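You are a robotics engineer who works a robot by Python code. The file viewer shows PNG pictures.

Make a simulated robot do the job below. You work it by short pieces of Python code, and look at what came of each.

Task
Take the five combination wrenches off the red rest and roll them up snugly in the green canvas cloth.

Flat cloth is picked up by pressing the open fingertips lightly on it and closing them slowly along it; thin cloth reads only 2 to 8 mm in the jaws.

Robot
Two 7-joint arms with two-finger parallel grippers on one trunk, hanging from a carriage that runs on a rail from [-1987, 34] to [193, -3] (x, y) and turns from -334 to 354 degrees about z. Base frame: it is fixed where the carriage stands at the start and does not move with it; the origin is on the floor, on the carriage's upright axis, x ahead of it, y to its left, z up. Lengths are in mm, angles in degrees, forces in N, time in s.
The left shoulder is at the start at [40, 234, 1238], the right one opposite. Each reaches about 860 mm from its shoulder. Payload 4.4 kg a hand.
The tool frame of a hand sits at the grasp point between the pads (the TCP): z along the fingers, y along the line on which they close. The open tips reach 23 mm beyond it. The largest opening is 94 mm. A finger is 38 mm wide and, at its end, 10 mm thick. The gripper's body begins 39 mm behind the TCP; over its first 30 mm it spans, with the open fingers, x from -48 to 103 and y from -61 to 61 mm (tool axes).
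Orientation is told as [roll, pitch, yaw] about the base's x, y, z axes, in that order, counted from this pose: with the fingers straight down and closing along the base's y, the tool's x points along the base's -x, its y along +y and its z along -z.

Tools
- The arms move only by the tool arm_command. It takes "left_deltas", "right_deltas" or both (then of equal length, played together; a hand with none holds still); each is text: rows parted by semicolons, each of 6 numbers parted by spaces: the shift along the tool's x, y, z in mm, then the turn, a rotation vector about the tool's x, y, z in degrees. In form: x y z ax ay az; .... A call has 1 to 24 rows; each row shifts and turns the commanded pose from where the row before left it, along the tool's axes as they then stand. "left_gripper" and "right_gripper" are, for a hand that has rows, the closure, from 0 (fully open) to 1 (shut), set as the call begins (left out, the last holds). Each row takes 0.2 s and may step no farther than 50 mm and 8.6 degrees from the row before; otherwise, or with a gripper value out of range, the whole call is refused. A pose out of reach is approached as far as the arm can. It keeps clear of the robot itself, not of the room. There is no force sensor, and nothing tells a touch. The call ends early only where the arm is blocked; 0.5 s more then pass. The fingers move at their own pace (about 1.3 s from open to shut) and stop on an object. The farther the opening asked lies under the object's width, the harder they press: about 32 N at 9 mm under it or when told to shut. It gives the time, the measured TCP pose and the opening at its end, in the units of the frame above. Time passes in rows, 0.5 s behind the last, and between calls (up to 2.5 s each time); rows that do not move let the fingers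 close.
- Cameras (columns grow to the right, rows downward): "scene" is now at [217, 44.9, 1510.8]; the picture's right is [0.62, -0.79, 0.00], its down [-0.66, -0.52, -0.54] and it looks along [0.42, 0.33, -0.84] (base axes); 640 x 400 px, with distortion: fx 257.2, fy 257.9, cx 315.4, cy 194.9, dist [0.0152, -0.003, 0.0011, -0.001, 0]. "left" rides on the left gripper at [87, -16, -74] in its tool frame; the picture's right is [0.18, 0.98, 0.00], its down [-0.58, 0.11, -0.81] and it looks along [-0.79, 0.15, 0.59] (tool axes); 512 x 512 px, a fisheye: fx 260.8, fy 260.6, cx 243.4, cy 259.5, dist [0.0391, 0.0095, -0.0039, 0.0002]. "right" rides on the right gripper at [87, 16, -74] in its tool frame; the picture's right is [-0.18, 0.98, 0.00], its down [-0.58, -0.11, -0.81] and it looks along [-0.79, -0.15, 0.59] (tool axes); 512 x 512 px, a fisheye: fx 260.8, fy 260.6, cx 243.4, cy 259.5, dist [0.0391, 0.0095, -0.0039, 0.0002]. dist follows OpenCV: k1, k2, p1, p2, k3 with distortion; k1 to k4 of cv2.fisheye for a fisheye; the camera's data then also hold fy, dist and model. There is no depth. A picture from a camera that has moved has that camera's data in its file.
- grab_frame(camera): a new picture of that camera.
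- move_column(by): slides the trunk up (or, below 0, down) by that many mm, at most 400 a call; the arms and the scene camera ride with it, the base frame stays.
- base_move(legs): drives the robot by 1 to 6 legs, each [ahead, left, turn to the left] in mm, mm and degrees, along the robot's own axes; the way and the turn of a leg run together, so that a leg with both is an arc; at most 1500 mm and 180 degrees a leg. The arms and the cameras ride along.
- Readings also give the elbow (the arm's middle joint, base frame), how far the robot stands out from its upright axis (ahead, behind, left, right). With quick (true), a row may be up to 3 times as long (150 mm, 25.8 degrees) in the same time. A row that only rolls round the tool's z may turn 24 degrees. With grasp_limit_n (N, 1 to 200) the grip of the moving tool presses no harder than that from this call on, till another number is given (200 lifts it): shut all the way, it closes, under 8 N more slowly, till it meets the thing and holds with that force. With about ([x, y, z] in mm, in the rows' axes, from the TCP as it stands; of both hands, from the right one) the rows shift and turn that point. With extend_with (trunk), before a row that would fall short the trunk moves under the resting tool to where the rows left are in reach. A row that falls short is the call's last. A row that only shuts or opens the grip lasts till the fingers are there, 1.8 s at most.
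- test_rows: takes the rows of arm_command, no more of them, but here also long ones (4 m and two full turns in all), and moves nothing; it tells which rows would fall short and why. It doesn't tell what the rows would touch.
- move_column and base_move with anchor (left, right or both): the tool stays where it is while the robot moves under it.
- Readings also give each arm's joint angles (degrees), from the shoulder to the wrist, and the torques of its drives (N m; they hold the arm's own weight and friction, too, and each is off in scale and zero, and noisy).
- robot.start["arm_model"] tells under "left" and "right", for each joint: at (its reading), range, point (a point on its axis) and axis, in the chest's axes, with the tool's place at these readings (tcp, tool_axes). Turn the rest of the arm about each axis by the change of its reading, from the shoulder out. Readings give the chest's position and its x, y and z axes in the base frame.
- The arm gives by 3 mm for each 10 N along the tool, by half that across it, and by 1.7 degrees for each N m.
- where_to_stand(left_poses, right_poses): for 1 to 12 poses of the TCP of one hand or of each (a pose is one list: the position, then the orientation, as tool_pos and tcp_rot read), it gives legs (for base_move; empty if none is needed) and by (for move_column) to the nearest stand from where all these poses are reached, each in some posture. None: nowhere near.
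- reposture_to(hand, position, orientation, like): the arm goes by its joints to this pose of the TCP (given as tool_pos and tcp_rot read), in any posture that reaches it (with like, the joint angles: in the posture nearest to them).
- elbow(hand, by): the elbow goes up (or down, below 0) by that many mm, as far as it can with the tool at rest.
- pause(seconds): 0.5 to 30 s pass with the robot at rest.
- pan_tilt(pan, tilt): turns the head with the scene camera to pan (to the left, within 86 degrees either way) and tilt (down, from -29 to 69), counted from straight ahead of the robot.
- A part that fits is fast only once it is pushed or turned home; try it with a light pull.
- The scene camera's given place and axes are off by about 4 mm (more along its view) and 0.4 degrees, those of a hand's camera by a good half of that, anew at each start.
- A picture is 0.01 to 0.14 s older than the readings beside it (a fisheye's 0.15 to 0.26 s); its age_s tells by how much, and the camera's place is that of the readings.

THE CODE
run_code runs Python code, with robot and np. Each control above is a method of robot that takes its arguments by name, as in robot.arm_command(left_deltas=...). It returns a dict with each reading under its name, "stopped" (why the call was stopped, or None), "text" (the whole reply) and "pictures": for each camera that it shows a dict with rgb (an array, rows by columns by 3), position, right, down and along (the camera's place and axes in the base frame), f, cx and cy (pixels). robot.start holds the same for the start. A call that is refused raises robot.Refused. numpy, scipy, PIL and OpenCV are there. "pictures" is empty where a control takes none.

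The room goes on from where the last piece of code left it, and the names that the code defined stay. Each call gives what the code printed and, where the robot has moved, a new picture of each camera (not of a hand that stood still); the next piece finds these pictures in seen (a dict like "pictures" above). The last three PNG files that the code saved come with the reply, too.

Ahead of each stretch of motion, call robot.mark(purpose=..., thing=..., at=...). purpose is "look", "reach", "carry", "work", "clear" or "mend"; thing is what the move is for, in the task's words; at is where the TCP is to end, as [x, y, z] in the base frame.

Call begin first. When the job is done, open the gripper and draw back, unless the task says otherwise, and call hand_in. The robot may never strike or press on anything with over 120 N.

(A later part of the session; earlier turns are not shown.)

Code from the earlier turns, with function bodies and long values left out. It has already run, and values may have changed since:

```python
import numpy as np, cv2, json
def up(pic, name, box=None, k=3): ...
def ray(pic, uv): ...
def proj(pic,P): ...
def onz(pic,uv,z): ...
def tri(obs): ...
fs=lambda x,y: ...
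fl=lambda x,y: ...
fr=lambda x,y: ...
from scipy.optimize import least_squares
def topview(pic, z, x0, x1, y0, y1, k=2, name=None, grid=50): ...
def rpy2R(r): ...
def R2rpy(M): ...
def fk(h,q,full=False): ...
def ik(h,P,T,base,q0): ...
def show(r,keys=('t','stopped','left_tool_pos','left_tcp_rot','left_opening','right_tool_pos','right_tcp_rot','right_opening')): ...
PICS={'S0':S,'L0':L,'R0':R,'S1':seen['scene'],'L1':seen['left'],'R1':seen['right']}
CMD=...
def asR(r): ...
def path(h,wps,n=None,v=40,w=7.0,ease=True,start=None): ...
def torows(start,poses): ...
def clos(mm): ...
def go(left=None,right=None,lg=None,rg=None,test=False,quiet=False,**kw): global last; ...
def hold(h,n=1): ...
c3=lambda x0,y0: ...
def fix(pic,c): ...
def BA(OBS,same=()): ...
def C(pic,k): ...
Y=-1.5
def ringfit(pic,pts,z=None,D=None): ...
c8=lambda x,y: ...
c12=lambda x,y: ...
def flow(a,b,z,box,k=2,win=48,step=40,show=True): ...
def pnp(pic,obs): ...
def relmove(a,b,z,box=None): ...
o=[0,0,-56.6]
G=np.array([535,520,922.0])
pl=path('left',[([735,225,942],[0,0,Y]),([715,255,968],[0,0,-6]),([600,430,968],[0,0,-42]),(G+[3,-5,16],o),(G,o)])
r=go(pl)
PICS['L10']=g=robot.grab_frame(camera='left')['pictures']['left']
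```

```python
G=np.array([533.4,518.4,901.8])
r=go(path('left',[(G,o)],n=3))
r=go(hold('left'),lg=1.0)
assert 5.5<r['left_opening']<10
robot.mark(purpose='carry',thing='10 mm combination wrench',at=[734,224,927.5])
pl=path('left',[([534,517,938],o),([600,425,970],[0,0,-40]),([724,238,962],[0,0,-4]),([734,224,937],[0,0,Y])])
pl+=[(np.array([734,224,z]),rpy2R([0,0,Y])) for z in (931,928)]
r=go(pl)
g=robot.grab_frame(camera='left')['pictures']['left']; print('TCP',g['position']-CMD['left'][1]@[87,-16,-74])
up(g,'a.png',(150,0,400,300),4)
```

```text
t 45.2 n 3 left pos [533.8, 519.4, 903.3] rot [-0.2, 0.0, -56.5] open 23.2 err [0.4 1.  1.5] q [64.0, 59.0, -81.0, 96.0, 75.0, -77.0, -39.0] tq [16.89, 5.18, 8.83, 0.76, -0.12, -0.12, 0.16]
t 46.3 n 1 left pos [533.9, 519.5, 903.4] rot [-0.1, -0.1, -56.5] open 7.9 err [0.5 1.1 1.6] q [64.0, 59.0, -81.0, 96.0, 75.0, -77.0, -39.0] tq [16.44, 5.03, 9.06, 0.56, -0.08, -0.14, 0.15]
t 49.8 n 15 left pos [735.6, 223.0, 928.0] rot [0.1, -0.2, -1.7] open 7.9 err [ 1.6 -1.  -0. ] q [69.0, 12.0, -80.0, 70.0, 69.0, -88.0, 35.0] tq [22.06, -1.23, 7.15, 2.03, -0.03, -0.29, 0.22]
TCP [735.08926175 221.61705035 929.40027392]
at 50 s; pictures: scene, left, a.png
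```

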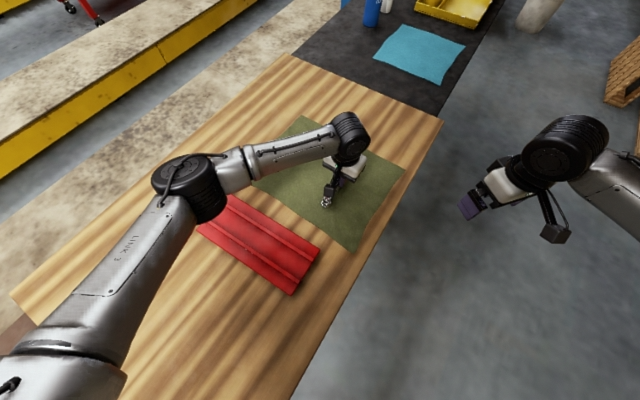

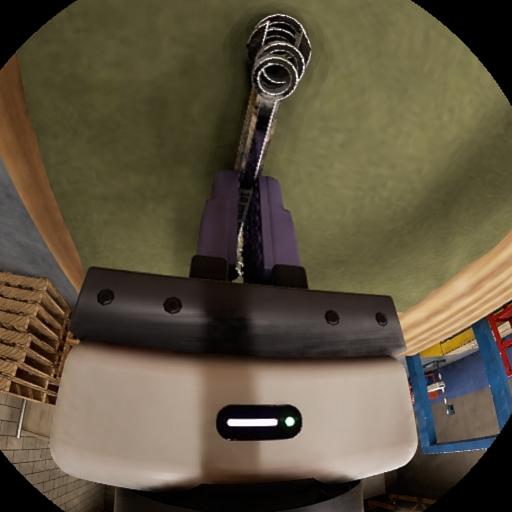

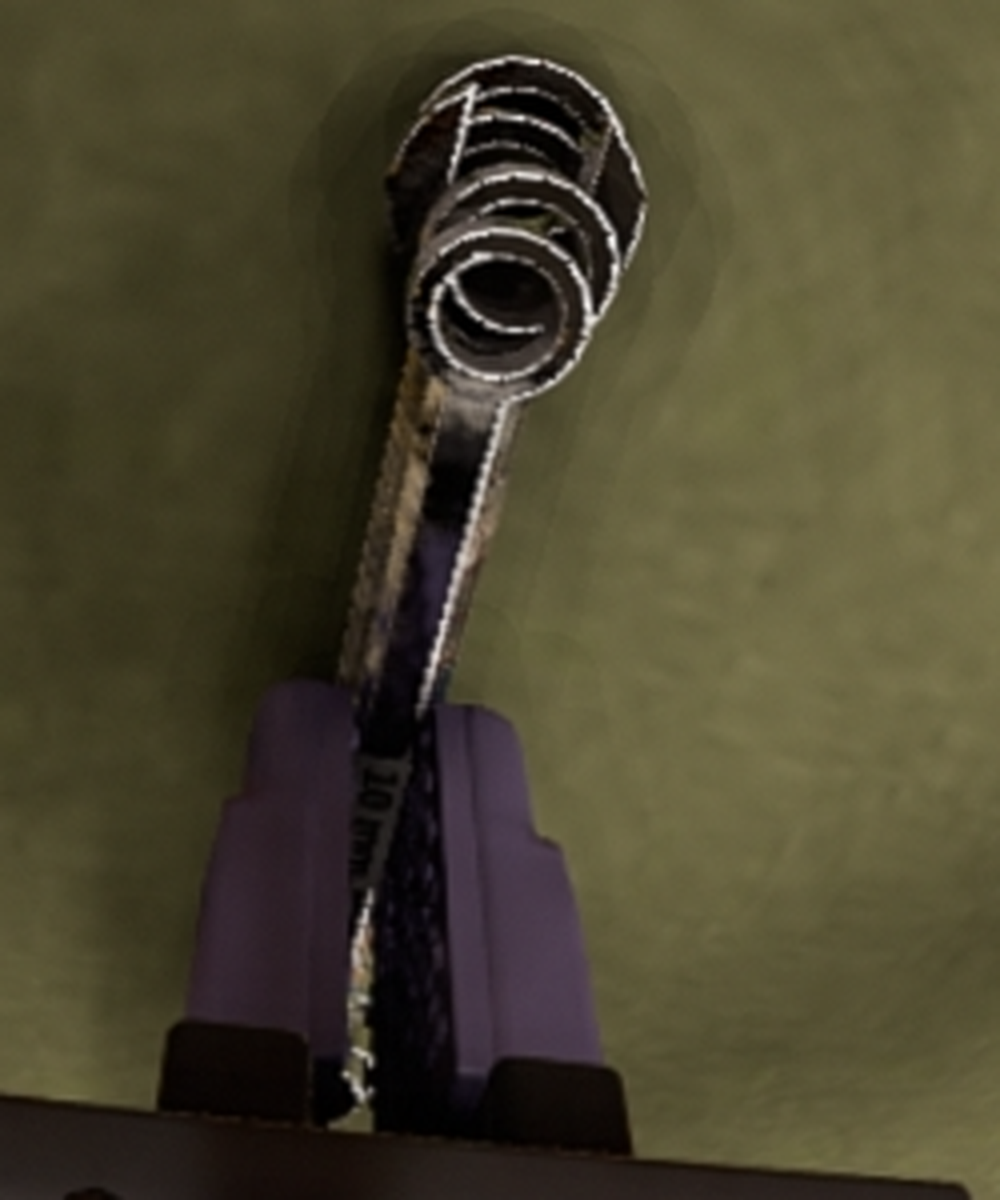

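```python
robot.mark(purpose='clear',thing='10 mm combination wrench',at=[722,205,962])
r=go([(np.array([734,224,927.3]),rpy2R([0,0,Y]))]*2,lg=clos(32))
g=robot.grab_frame(camera='left')['pictures']['left']; up(g,'a.png',(150,0,400,300),3)
r=go(path('left',[([734,223,945],[0,0,Y]),([715,175,965],[0,0,-4])],n=4))
b0=np.array(r['robot x, y, heading']); print(b0)
robot.mark(purpose='reach',thing='edge of the green canvas cloth',at=[690,240,965])
r=robot.base_move(legs=[[0,0,7]]); print(r['text']); last=r
b1=np.array(r['robot x, y, heading'])
```

```text
t 50.8 n 2 left pos [735.6, 222.5, 926.3] rot [0.1, -0.2, -1.7] open 31.4 err [ 1.6 -1.5 -1. ] q [69.0, 12.0, -80.0, 70.0, 69.0, -88.0, 35.0] tq [23.51, -2.21, 7.74, 2.05, -0.09, -0.21, 0.13]
t 52.4 n 4 left pos [716.2, 174.3, 965.4] rot [0.0, -0.1, -3.9] open 31.4 err [ 1.2 -0.7  0.4] q [71.0, 10.0, -80.0, 78.0, 70.0, -92.0, 42.0] tq [23.03, -1.95, 7.91, 1.6, -0.19, -0.32, 0.2]
[182.1  -2.8  19.8]
t: 53.6
left_tool_pos: [690.4, 237.7, 965.5]
left_tcp_rot: [0.0, -0.1, 3.0]
left_opening: 31.4
left_joint angles: [71.3, 10.2, -79.7, 77.5, 70.4, -92.4, 41.4]
left_joint torques: [23.54, -1.92, 8.28, 1.58, -0.05, -0.22, 0.17]
left_elbow: [417.2, 416.0, 1121.4]
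right_tool_pos: [772.8, -18.0, 1060.3]
right_tcp_rot: [0.0, 0.0, 56.8]
right_opening: 93.9
right_joint angles: [78.8, 52.1, -77.5, 104.3, 84.2, -95.2, 21.2]
right_joint torques: [19.17, 2.44, 9.65, 1.47, 0.01, 0.11, 0.2]
right_elbow: [675.2, -328.0, 1196.2]
trunk travel left (down, up): [-376.0, 394.0]
robot x, y, heading: [187.5, -3.9, 26.7]
stands out: [611.0, 94.0, 343.0, 587.0]
chest position: [184.8, -2.2, 1239.7]
chest axes: [[0.8933, 0.4495, 0.0], [-0.4495, 0.8933, 0.0003], [0.0001, -0.0003, 1.0]]
head pan, tilt: [12.0, 61.9]
at 54 s; pictures: scene, right, left, a.png
```

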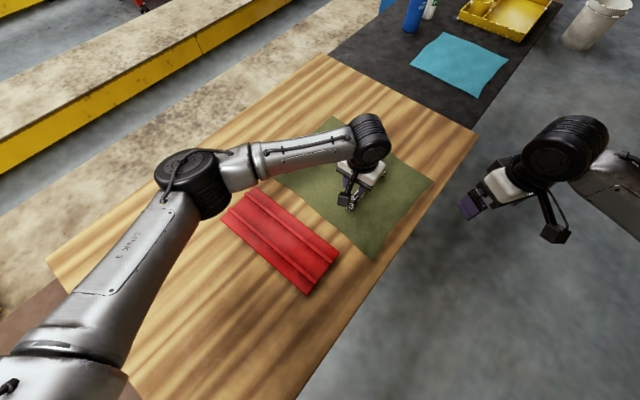

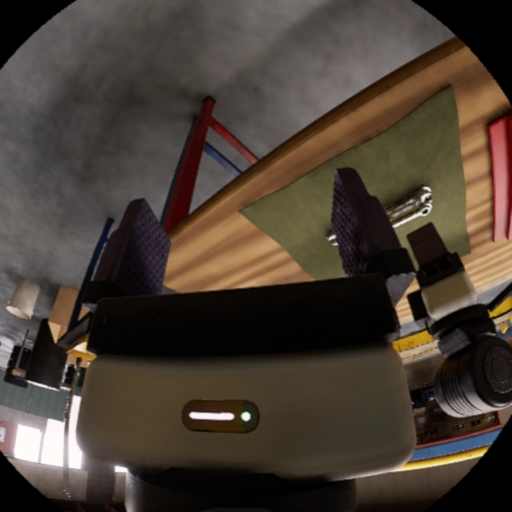

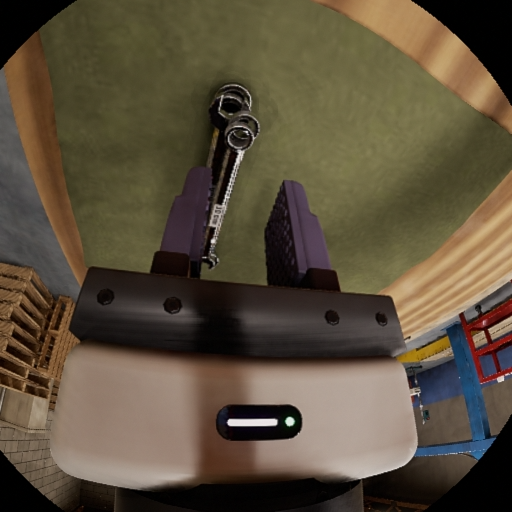

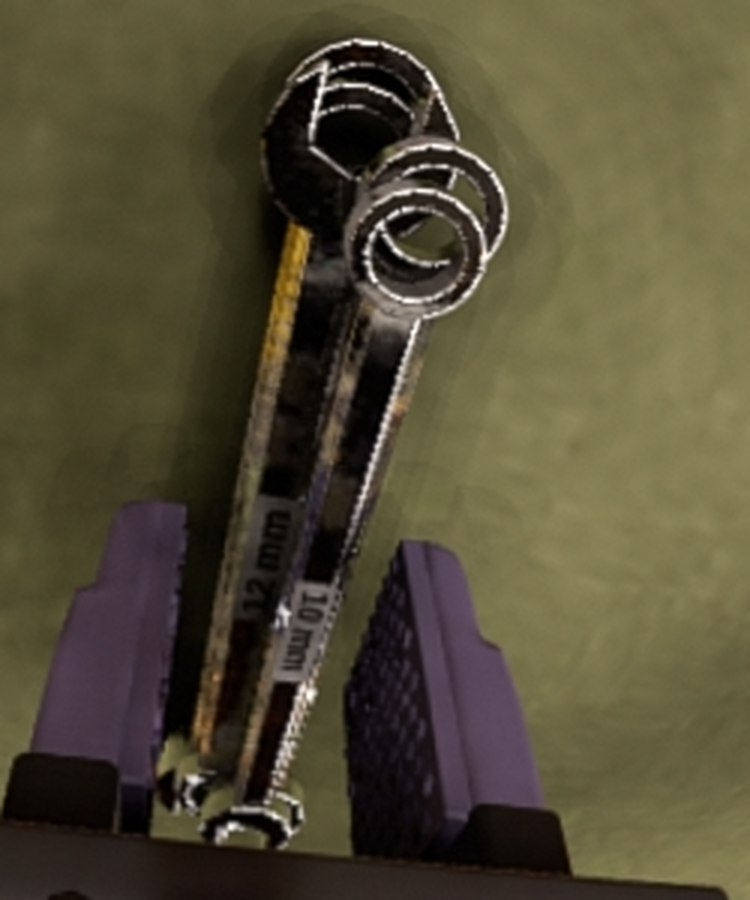

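```python
CMD['left']=[np.array([689.9,237.4,965.0]),rpy2R([0,0,2.9])]
CMD['right']=[np.array([773.5,-17.7,1060.4]),rpy2R([0,0,56.9])]
gl=robot.grab_frame(camera='left')['pictures']['left']; gr=robot.grab_frame(camera='right')['pictures']['right']
topview(C(gl,'L'),880,570,900,50,300,3,'a.png',grid=20);topview(C(gr,'R'),880,570,900,50,300,3,'b.png',grid=20);topview(C(seen['scene'],'S'),880,570,900,50,300,3,'c.png',grid=20);
```

```text
at 54 s; pictures: a.png, b.png, c.png
```

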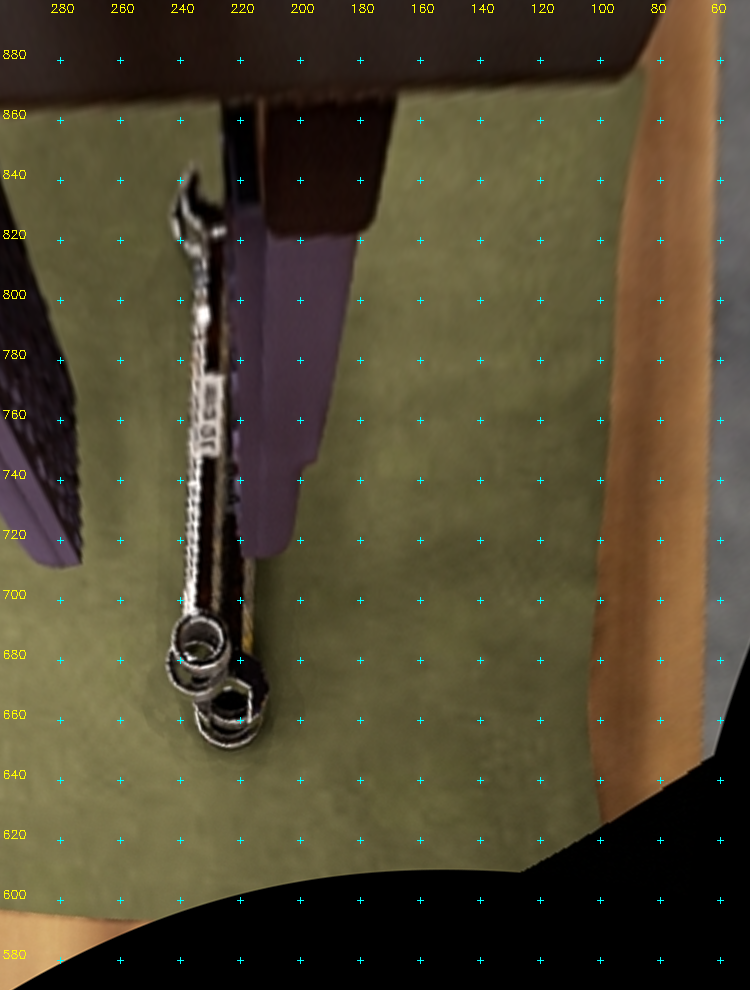

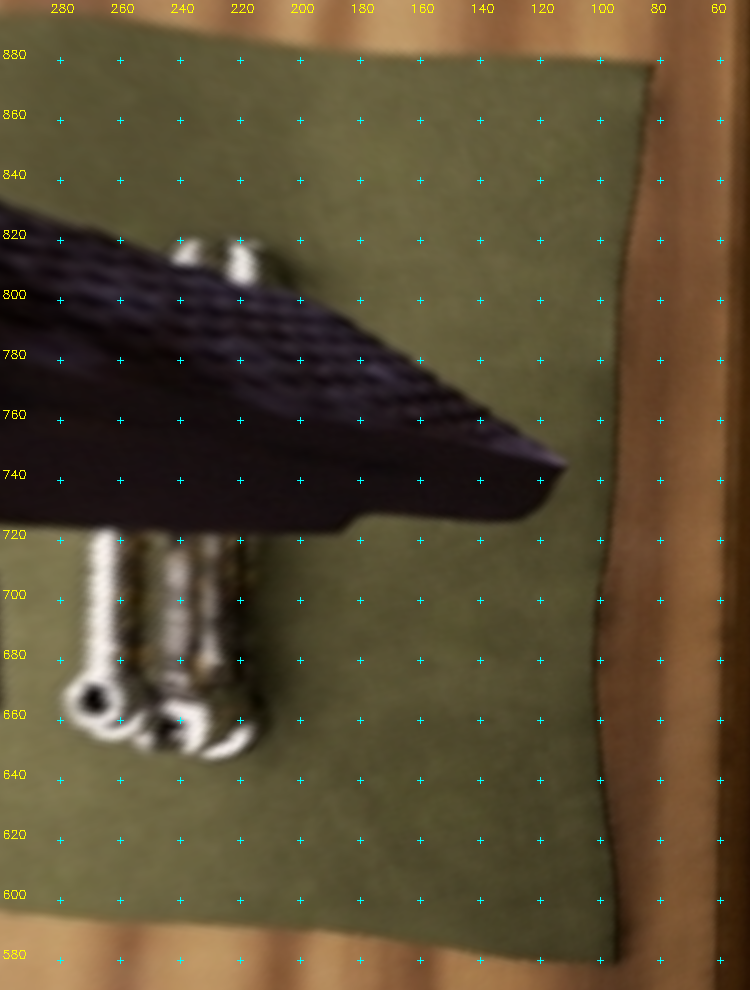

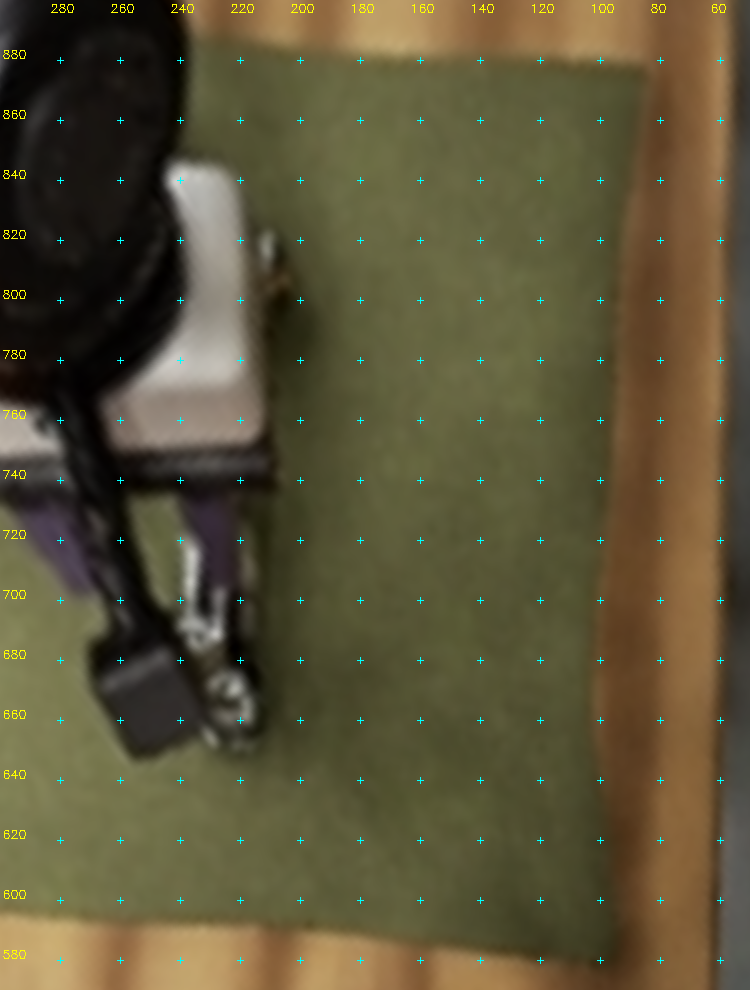

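```python
oL=[0,0,-2.5]; oR=[0,0,177.5]
AL=np.array([650,130.5,918.]); AR=np.array([820,122.5,918.])
pr=path('right',[([815,85,985],[0,0,140]),(AR+[0,-2,18],[0,0,174]),(AR,oR)],w=8)
pl=path('left',[([662,160,958],[0,0,-1]),(AL+[0,1,14],oL),(AL,oL)],n=len(pr)-6)
go(pl,pr,test=True)
base=[185,-2.5,26.7,1238]
for h,p,rr in (('right',AR,oR),('right',[820,245,935],oR),('left',AL,oL),('left',[650,252,935],oL)):
    q0=np.array(last[h+'_joint angles']); 
    if h=='right': q0[6]=-100
    q,e,el=ik(h,p,rpy2R(rr),base,q0); print(h,q.round(0),round(e,1),el.round(0))
```

```text
19 every row is in reach
right [  76.   27.  -91.   71.   80.  -78. -106.] 0.0 [ 691. -169. 1150.]
right [  77.    5.  -87.   42.   80.  -81. -113.] 0.0 [ 654.  -31. 1153.]
left [ 76.   3. -98.  83.  77. -80.  53.] 0.0 [ 445.  378. 1143.]
left [ 79.  17. -97.  87.  80. -79.  42.] 0.0 [ 403.  455. 1163.]
at 54 s; pictures: scene
```

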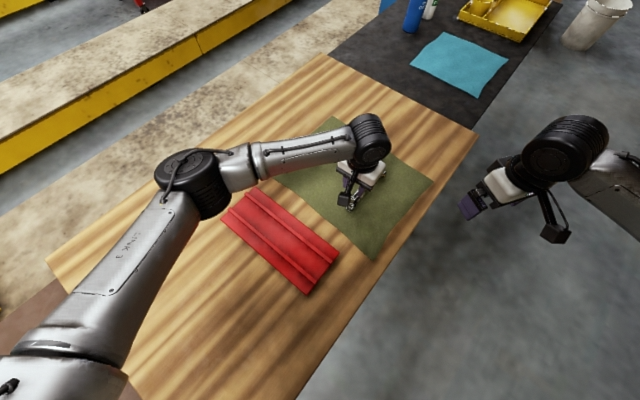

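```python
robot.mark(purpose='reach',thing='edge of the green canvas cloth',at=[650,130.5,904])
r=go(pl,pr,lg=clos(34),rg=clos(34))
def tcps():
    out={}
    for h,off in (('left',[87,-16,-74]),('right',[87,16,-74])):
        g=robot.grab_frame(camera=h)['pictures'][h]; out[h]=g
        print(h,'cam TCP',(g['position']-CMD[h][1]@off).round(1),'cmd',CMD[h][0].round(1))
    return out
P0=tcps()
topview(C(P0['left'],'L'),881,570,720,60,240,5,'a.png',grid=10);topview(C(P0['right'],'R'),881,740,890,60,240,5,'b.png',grid=10);
```

```text
t 57.9 n 19 left pos [650.8, 130.0, 917.7] rot [0.3, -0.2, -2.3] open 33.7 err [ 0.8 -0.5 -0.3] q [65.0, 3.0, -84.0, 83.0, 65.0, -91.0, 50.0] tq [20.66, -3.44, 8.18, 2.3, -0.04, -0.21, 0.12]
t 57.9 n 19 right pos [819.8, 121.6, 918.9] rot [0.1, -0.1, 177.0] open 34.8 err [-0.2 -0.9  0.9] q [73.0, 27.0, -88.0, 71.0, 78.0, -80.0, -106.0] tq [24.93, 2.12, 8.3, 0.95, 0.03, 0.12, 0.21]
left cam TCP [648.3 128.5 917.9] cmd [650.  130.5 918. ]
right cam TCP [819.7 121.6 919.1] cmd [820.  122.5 918. ]
at 58 s; pictures: scene, right, left, a.png, b.png
```

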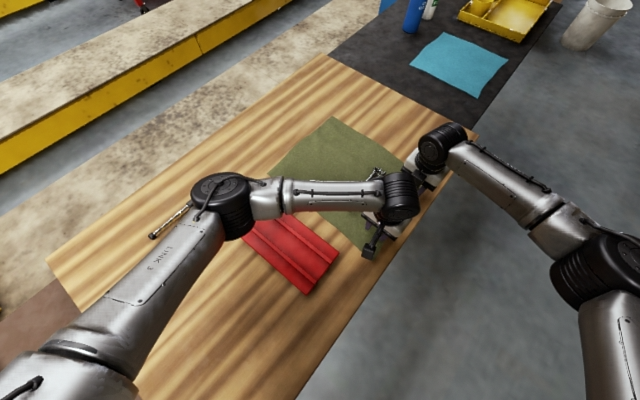

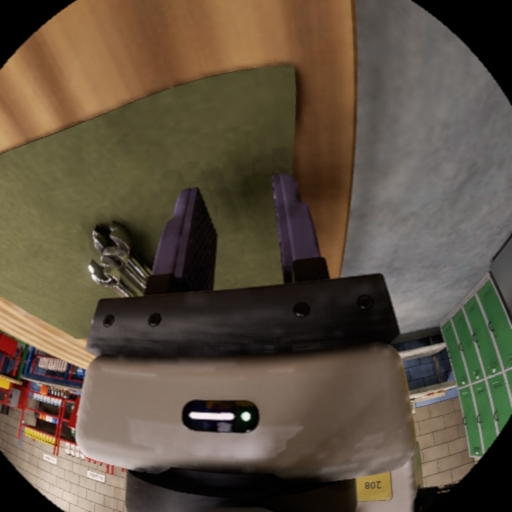

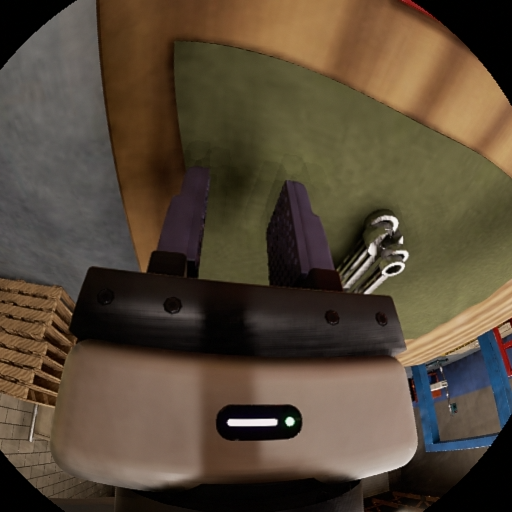

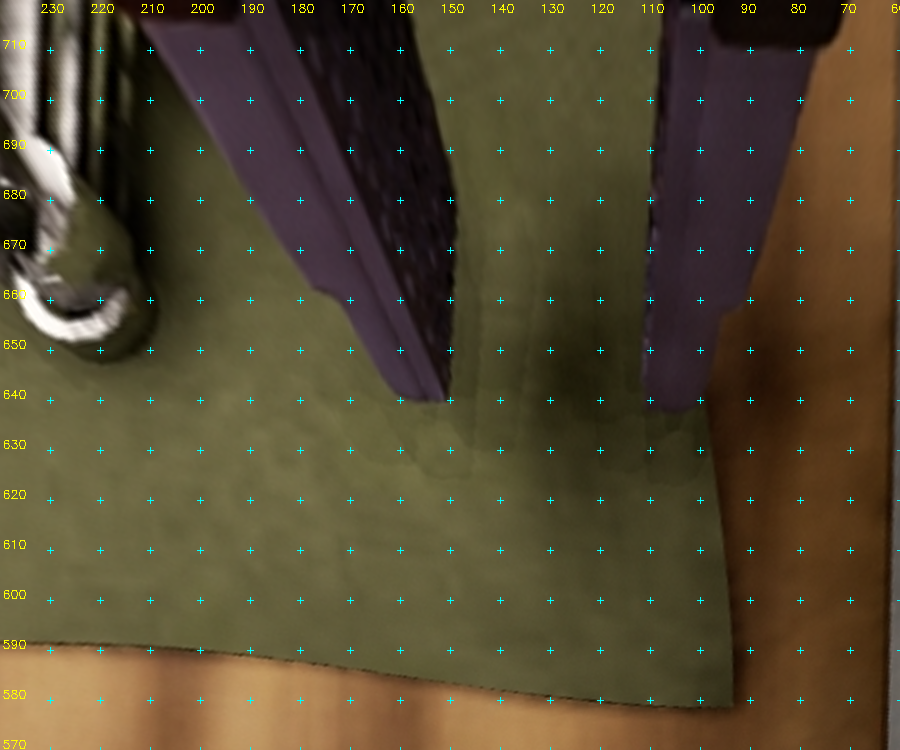

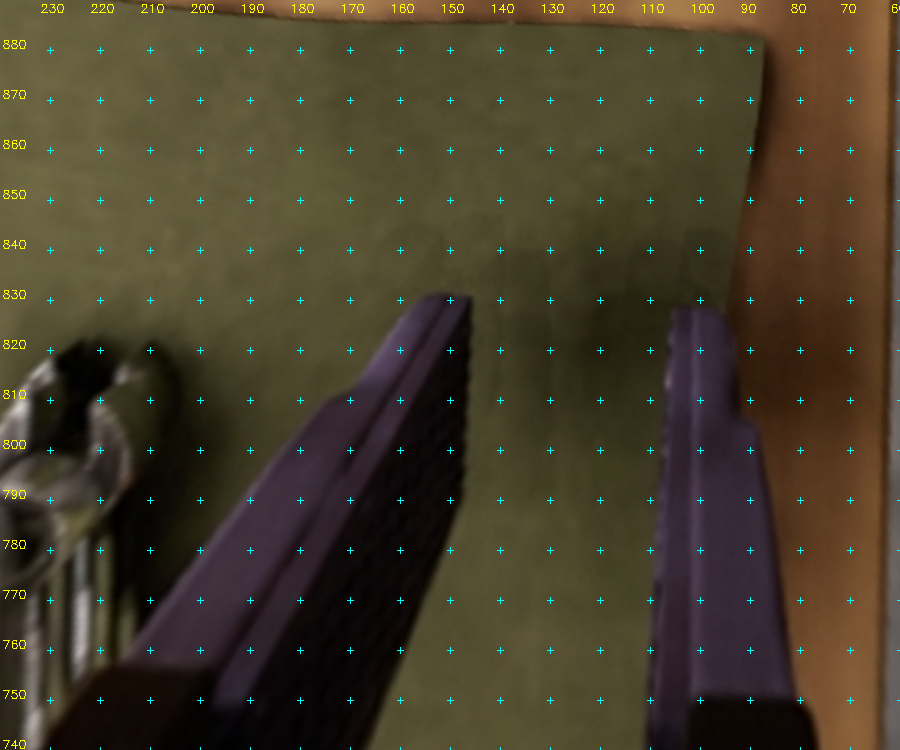

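```python
BL=np.array([650,130.5,902.]); BR=np.array([820,124,902.])
def line(h,p,rot,fr):
    p0=CMD[h][0]; return [(p0+(np.array(p)-p0)*f,asR(rot)) for f in fr]
r=go(line('left',BL,oL,(.45,.8,1)),line('right',BR,oR,(.45,.8,1)))
P1=tcps()
for h in P1: print(h,relmove(P0[h],P1[h],881))
```

```text
t 59.3 n 3 left pos [651.4, 130.0, 904.6] rot [0.0, -0.3, -2.4] open 33.7 err [ 1.4 -0.5  2.6] q [64.0, 3.0, -85.0, 82.0, 64.0, -90.0, 49.0] tq [18.06, -2.94, 6.25, 1.55, -0.18, -0.14, 0.15]
t 59.3 n 3 right pos [820.3, 125.2, 904.7] rot [0.2, 0.0, 177.7] open 33.6 err [0.3 1.2 2.7] q [72.0, 26.0, -88.0, 69.0, 77.0, -79.0, -107.0] tq [22.99, 1.74, 7.26, 1.52, -0.1, 0.28, 0.13]
left cam TCP [649.1 129.7 903.9] cmd [650.  130.5 902. ]
right cam TCP [820.9 123.  905.2] cmd [820. 124. 902.]
left [  0.26  -1.07 -11.27]
right [ 0.07 -2.14 -5.51]
at 59 s; pictures: scene, right, left
```

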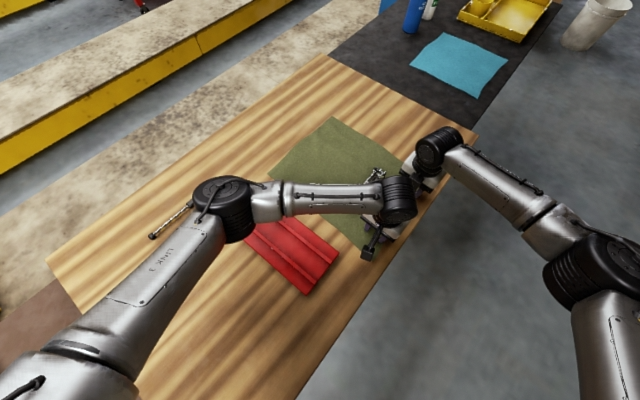

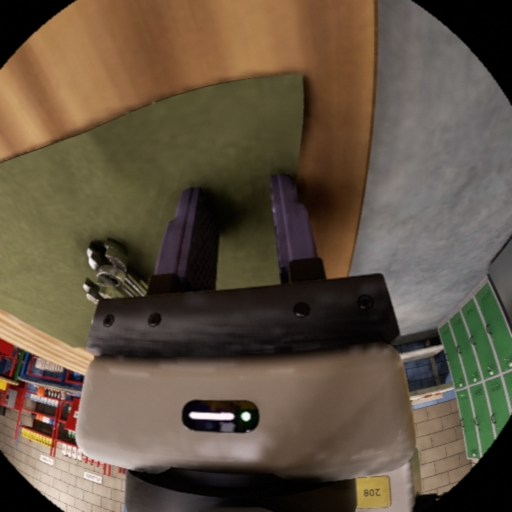

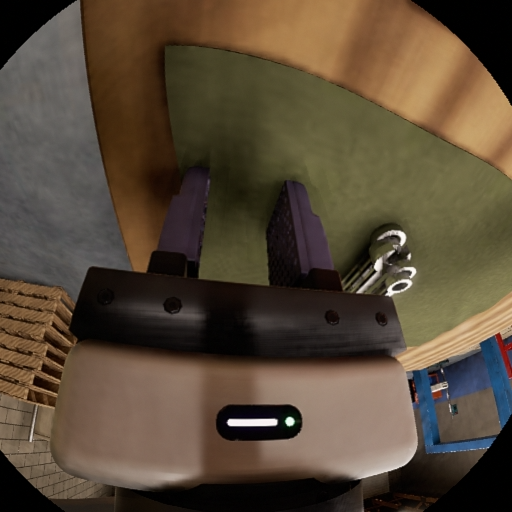

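```python
robot.mark(purpose='work',thing='edge of the green canvas cloth',at=[650,130.5,904])
r=go(hold('left'),hold('right'),lg=1.0,rg=1.0,grasp_limit_n=7.5)
P2=tcps()
up(P2['left'],'a.png',(130,20,450,300),4); up(P2['right'],'b.png',(60,50,380,300),4)
```

```text
t 61.9 n 1 left pos [652.2, 129.8, 905.1] rot [0.1, 0.0, -2.6] open 6.3 err [ 2.2 -0.7  3.1] q [64.0, 3.0, -85.0, 82.0, 64.0, -90.0, 48.0] tq [18.21, -3.25, 5.37, 1.49, -0.03, -0.23, 0.12]
t 61.9 n 1 right pos [820.8, 124.8, 904.7] rot [0.3, -0.1, 177.4] open 2.6 err [0.8 0.8 2.7] q [72.0, 26.0, -88.0, 69.0, 77.0, -80.0, -107.0] tq [23.02, 1.5, 7.54, 1.76, 0.08, 0.33, 0.11]
left cam TCP [651.1 129.9 905.5] cmd [650.  130.5 902. ]
right cam TCP [821.2 122.6 905.3] cmd [820. 124. 902.]
at 62 s; pictures: scene, right, left, a.png, b.png
```

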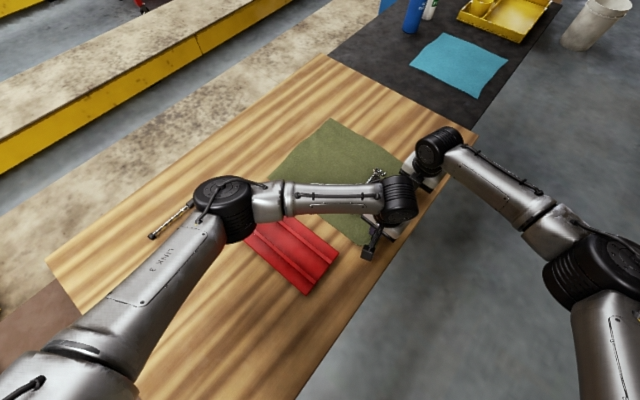

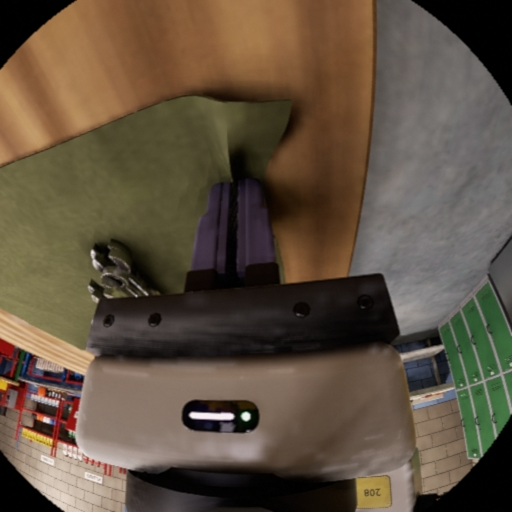

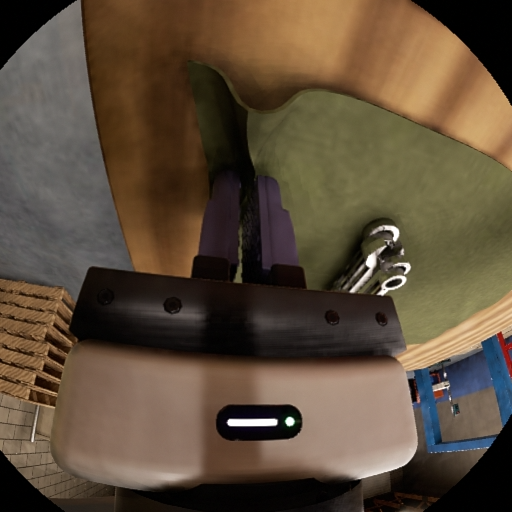

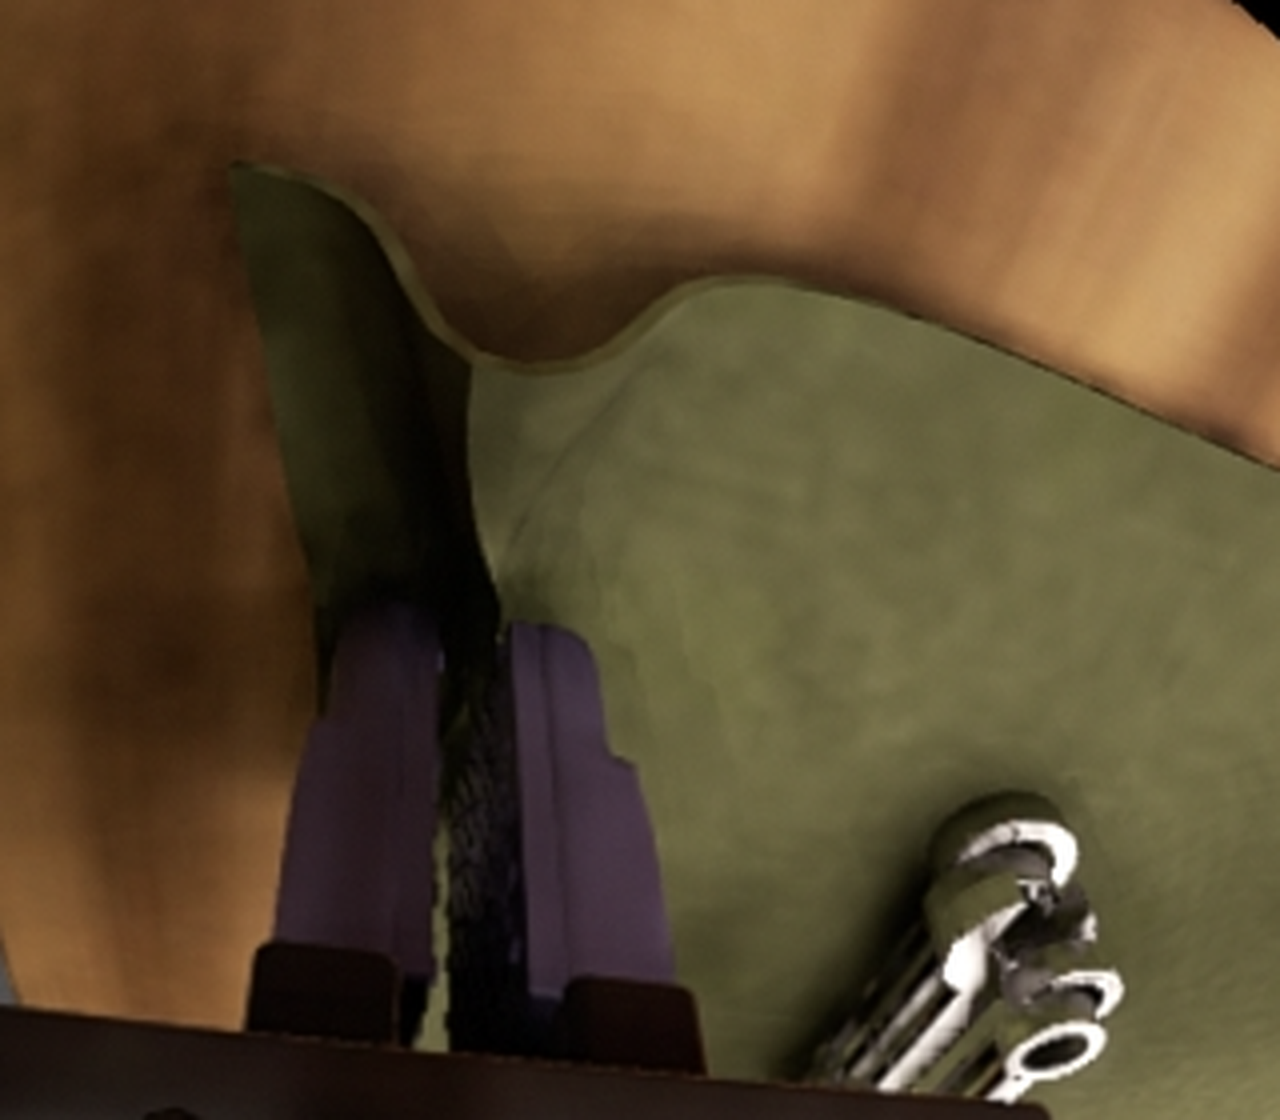

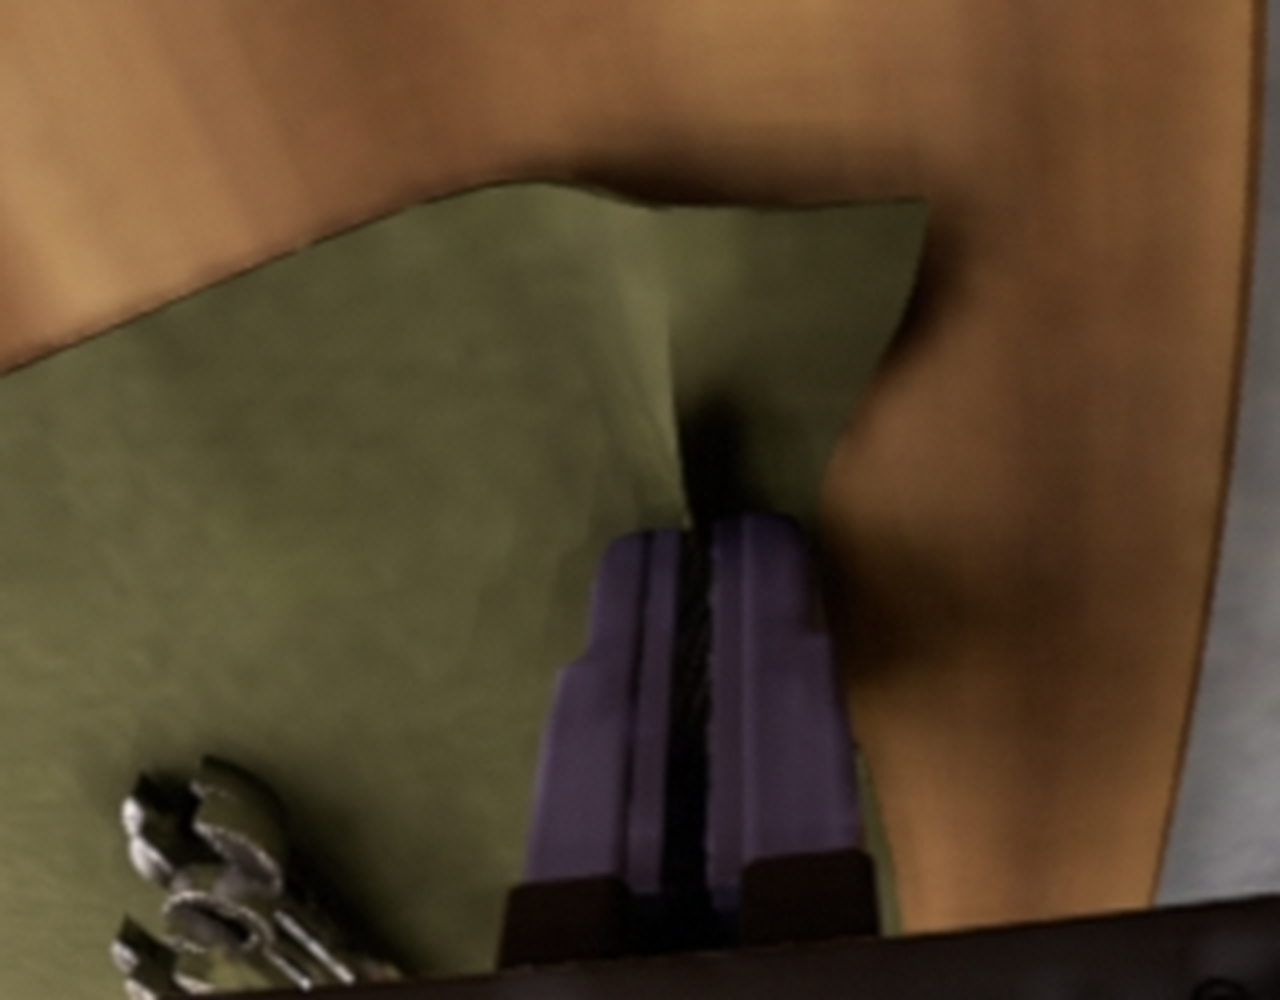

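```python
topview(C(P2['left'],'L'),885,570,720,90,290,5,'a.png',grid=10);topview(C(P2['right'],'R'),885,740,890,90,290,5,'b.png',grid=10);
topview(C(seen['scene'],'S'),881,560,920,40,500,2.2,'c.png',grid=50);
```

```text
at 62 s; pictures: a.png, b.png, c.png
```

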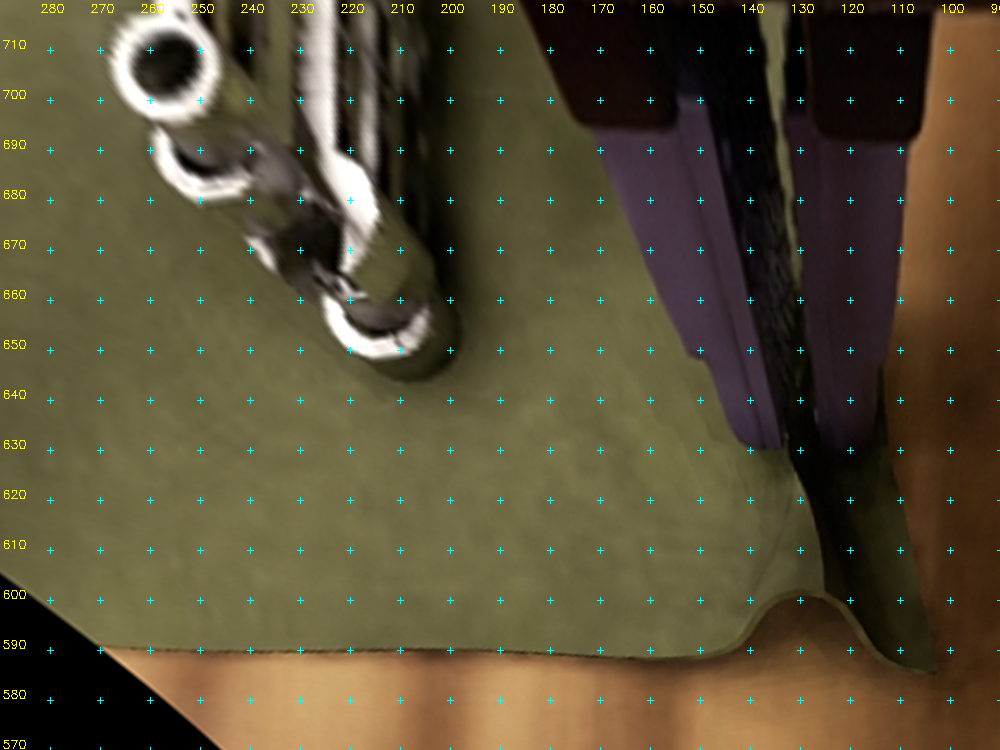

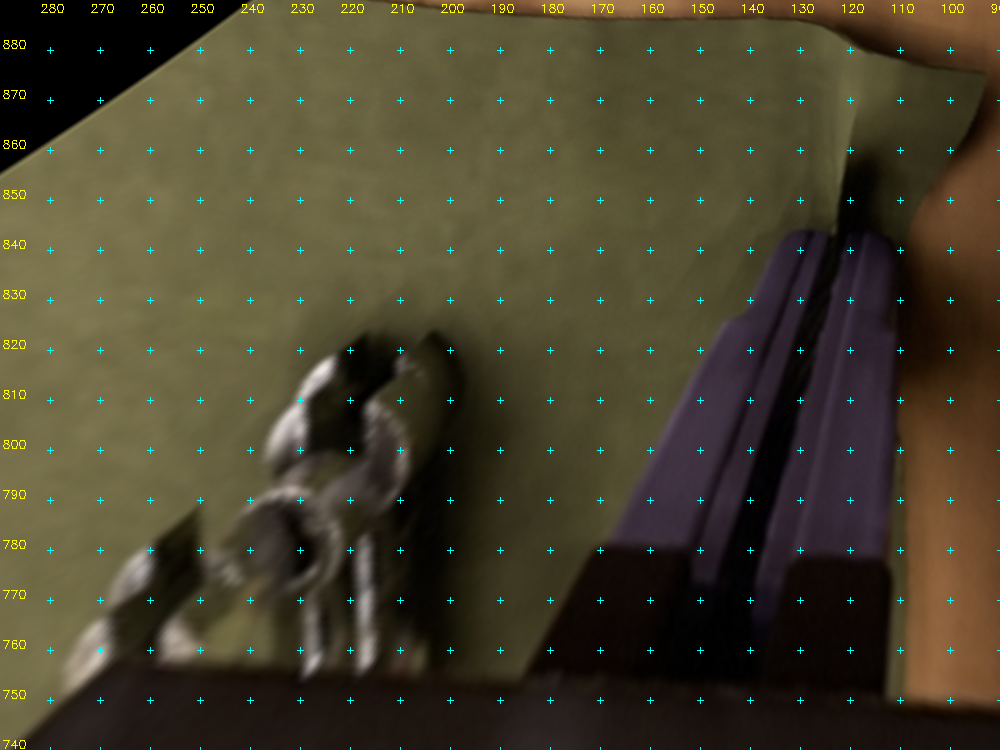

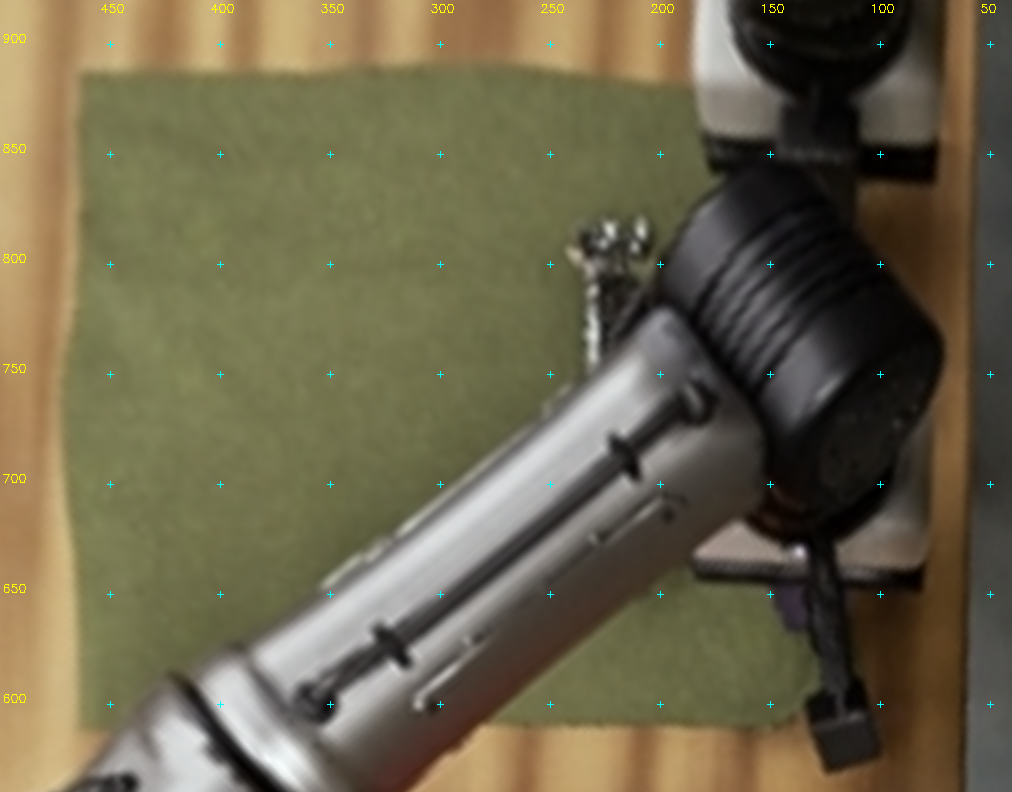

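```python
oL=[0,0,-1]; oR=[0,0,179]
wl=[(133,896),(141,910),(158,928),(185,940),(212,938),(231,927)]
wr=[(127,897),(136,913),(155,932),(185,945),(214,942),(234,929)]
pl=hold('left')+path('left',[([651,y,z+23],oL) for y,z in wl],n=12)
pr=hold('right')+path('right',[([820,y,z+23],oR) for y,z in wr],n=12)
go(pl,pr,test=True)
robot.mark(purpose='work',thing='edge of the green canvas cloth',at=[651,243,937])
r=go(pl,pr,lg=1.0,rg=1.0,grasp_limit_n=22)
P3=tcps()
up(P3['left'],'a.png',(100,20,420,300),4); up(P3['right'],'b.png',(80,20,400,300),4)
```

```text
13 every row is in reach
t 64.8 n 13 left pos [653.4, 230.4, 950.9] rot [0.2, -0.2, -0.8] open 2.8 err [ 2.4 -0.6  0.9] q [69.0, 14.0, -81.0, 87.0, 69.0, -92.0, 43.0] tq [21.69, -1.47, 8.72, 1.8, -0.12, -0.2, 0.14]
t 64.8 n 13 right pos [821.0, 233.4, 952.1] rot [0.2, -0.2, 178.9] open 2.4 err [ 1.  -0.6  0.1] q [77.0, 8.0, -86.0, 47.0, 80.0, -83.0, -113.0] tq [26.58, 0.63, 6.97, 2.09, 0.04, 0.21, 0.03]
left cam TCP [650.5 229.6 950.3] cmd [651. 231. 950.]
right cam TCP [819.9 233.4 952.3] cmd [820. 234. 952.]
at 65 s; pictures: scene, right, left, a.png, b.png
```

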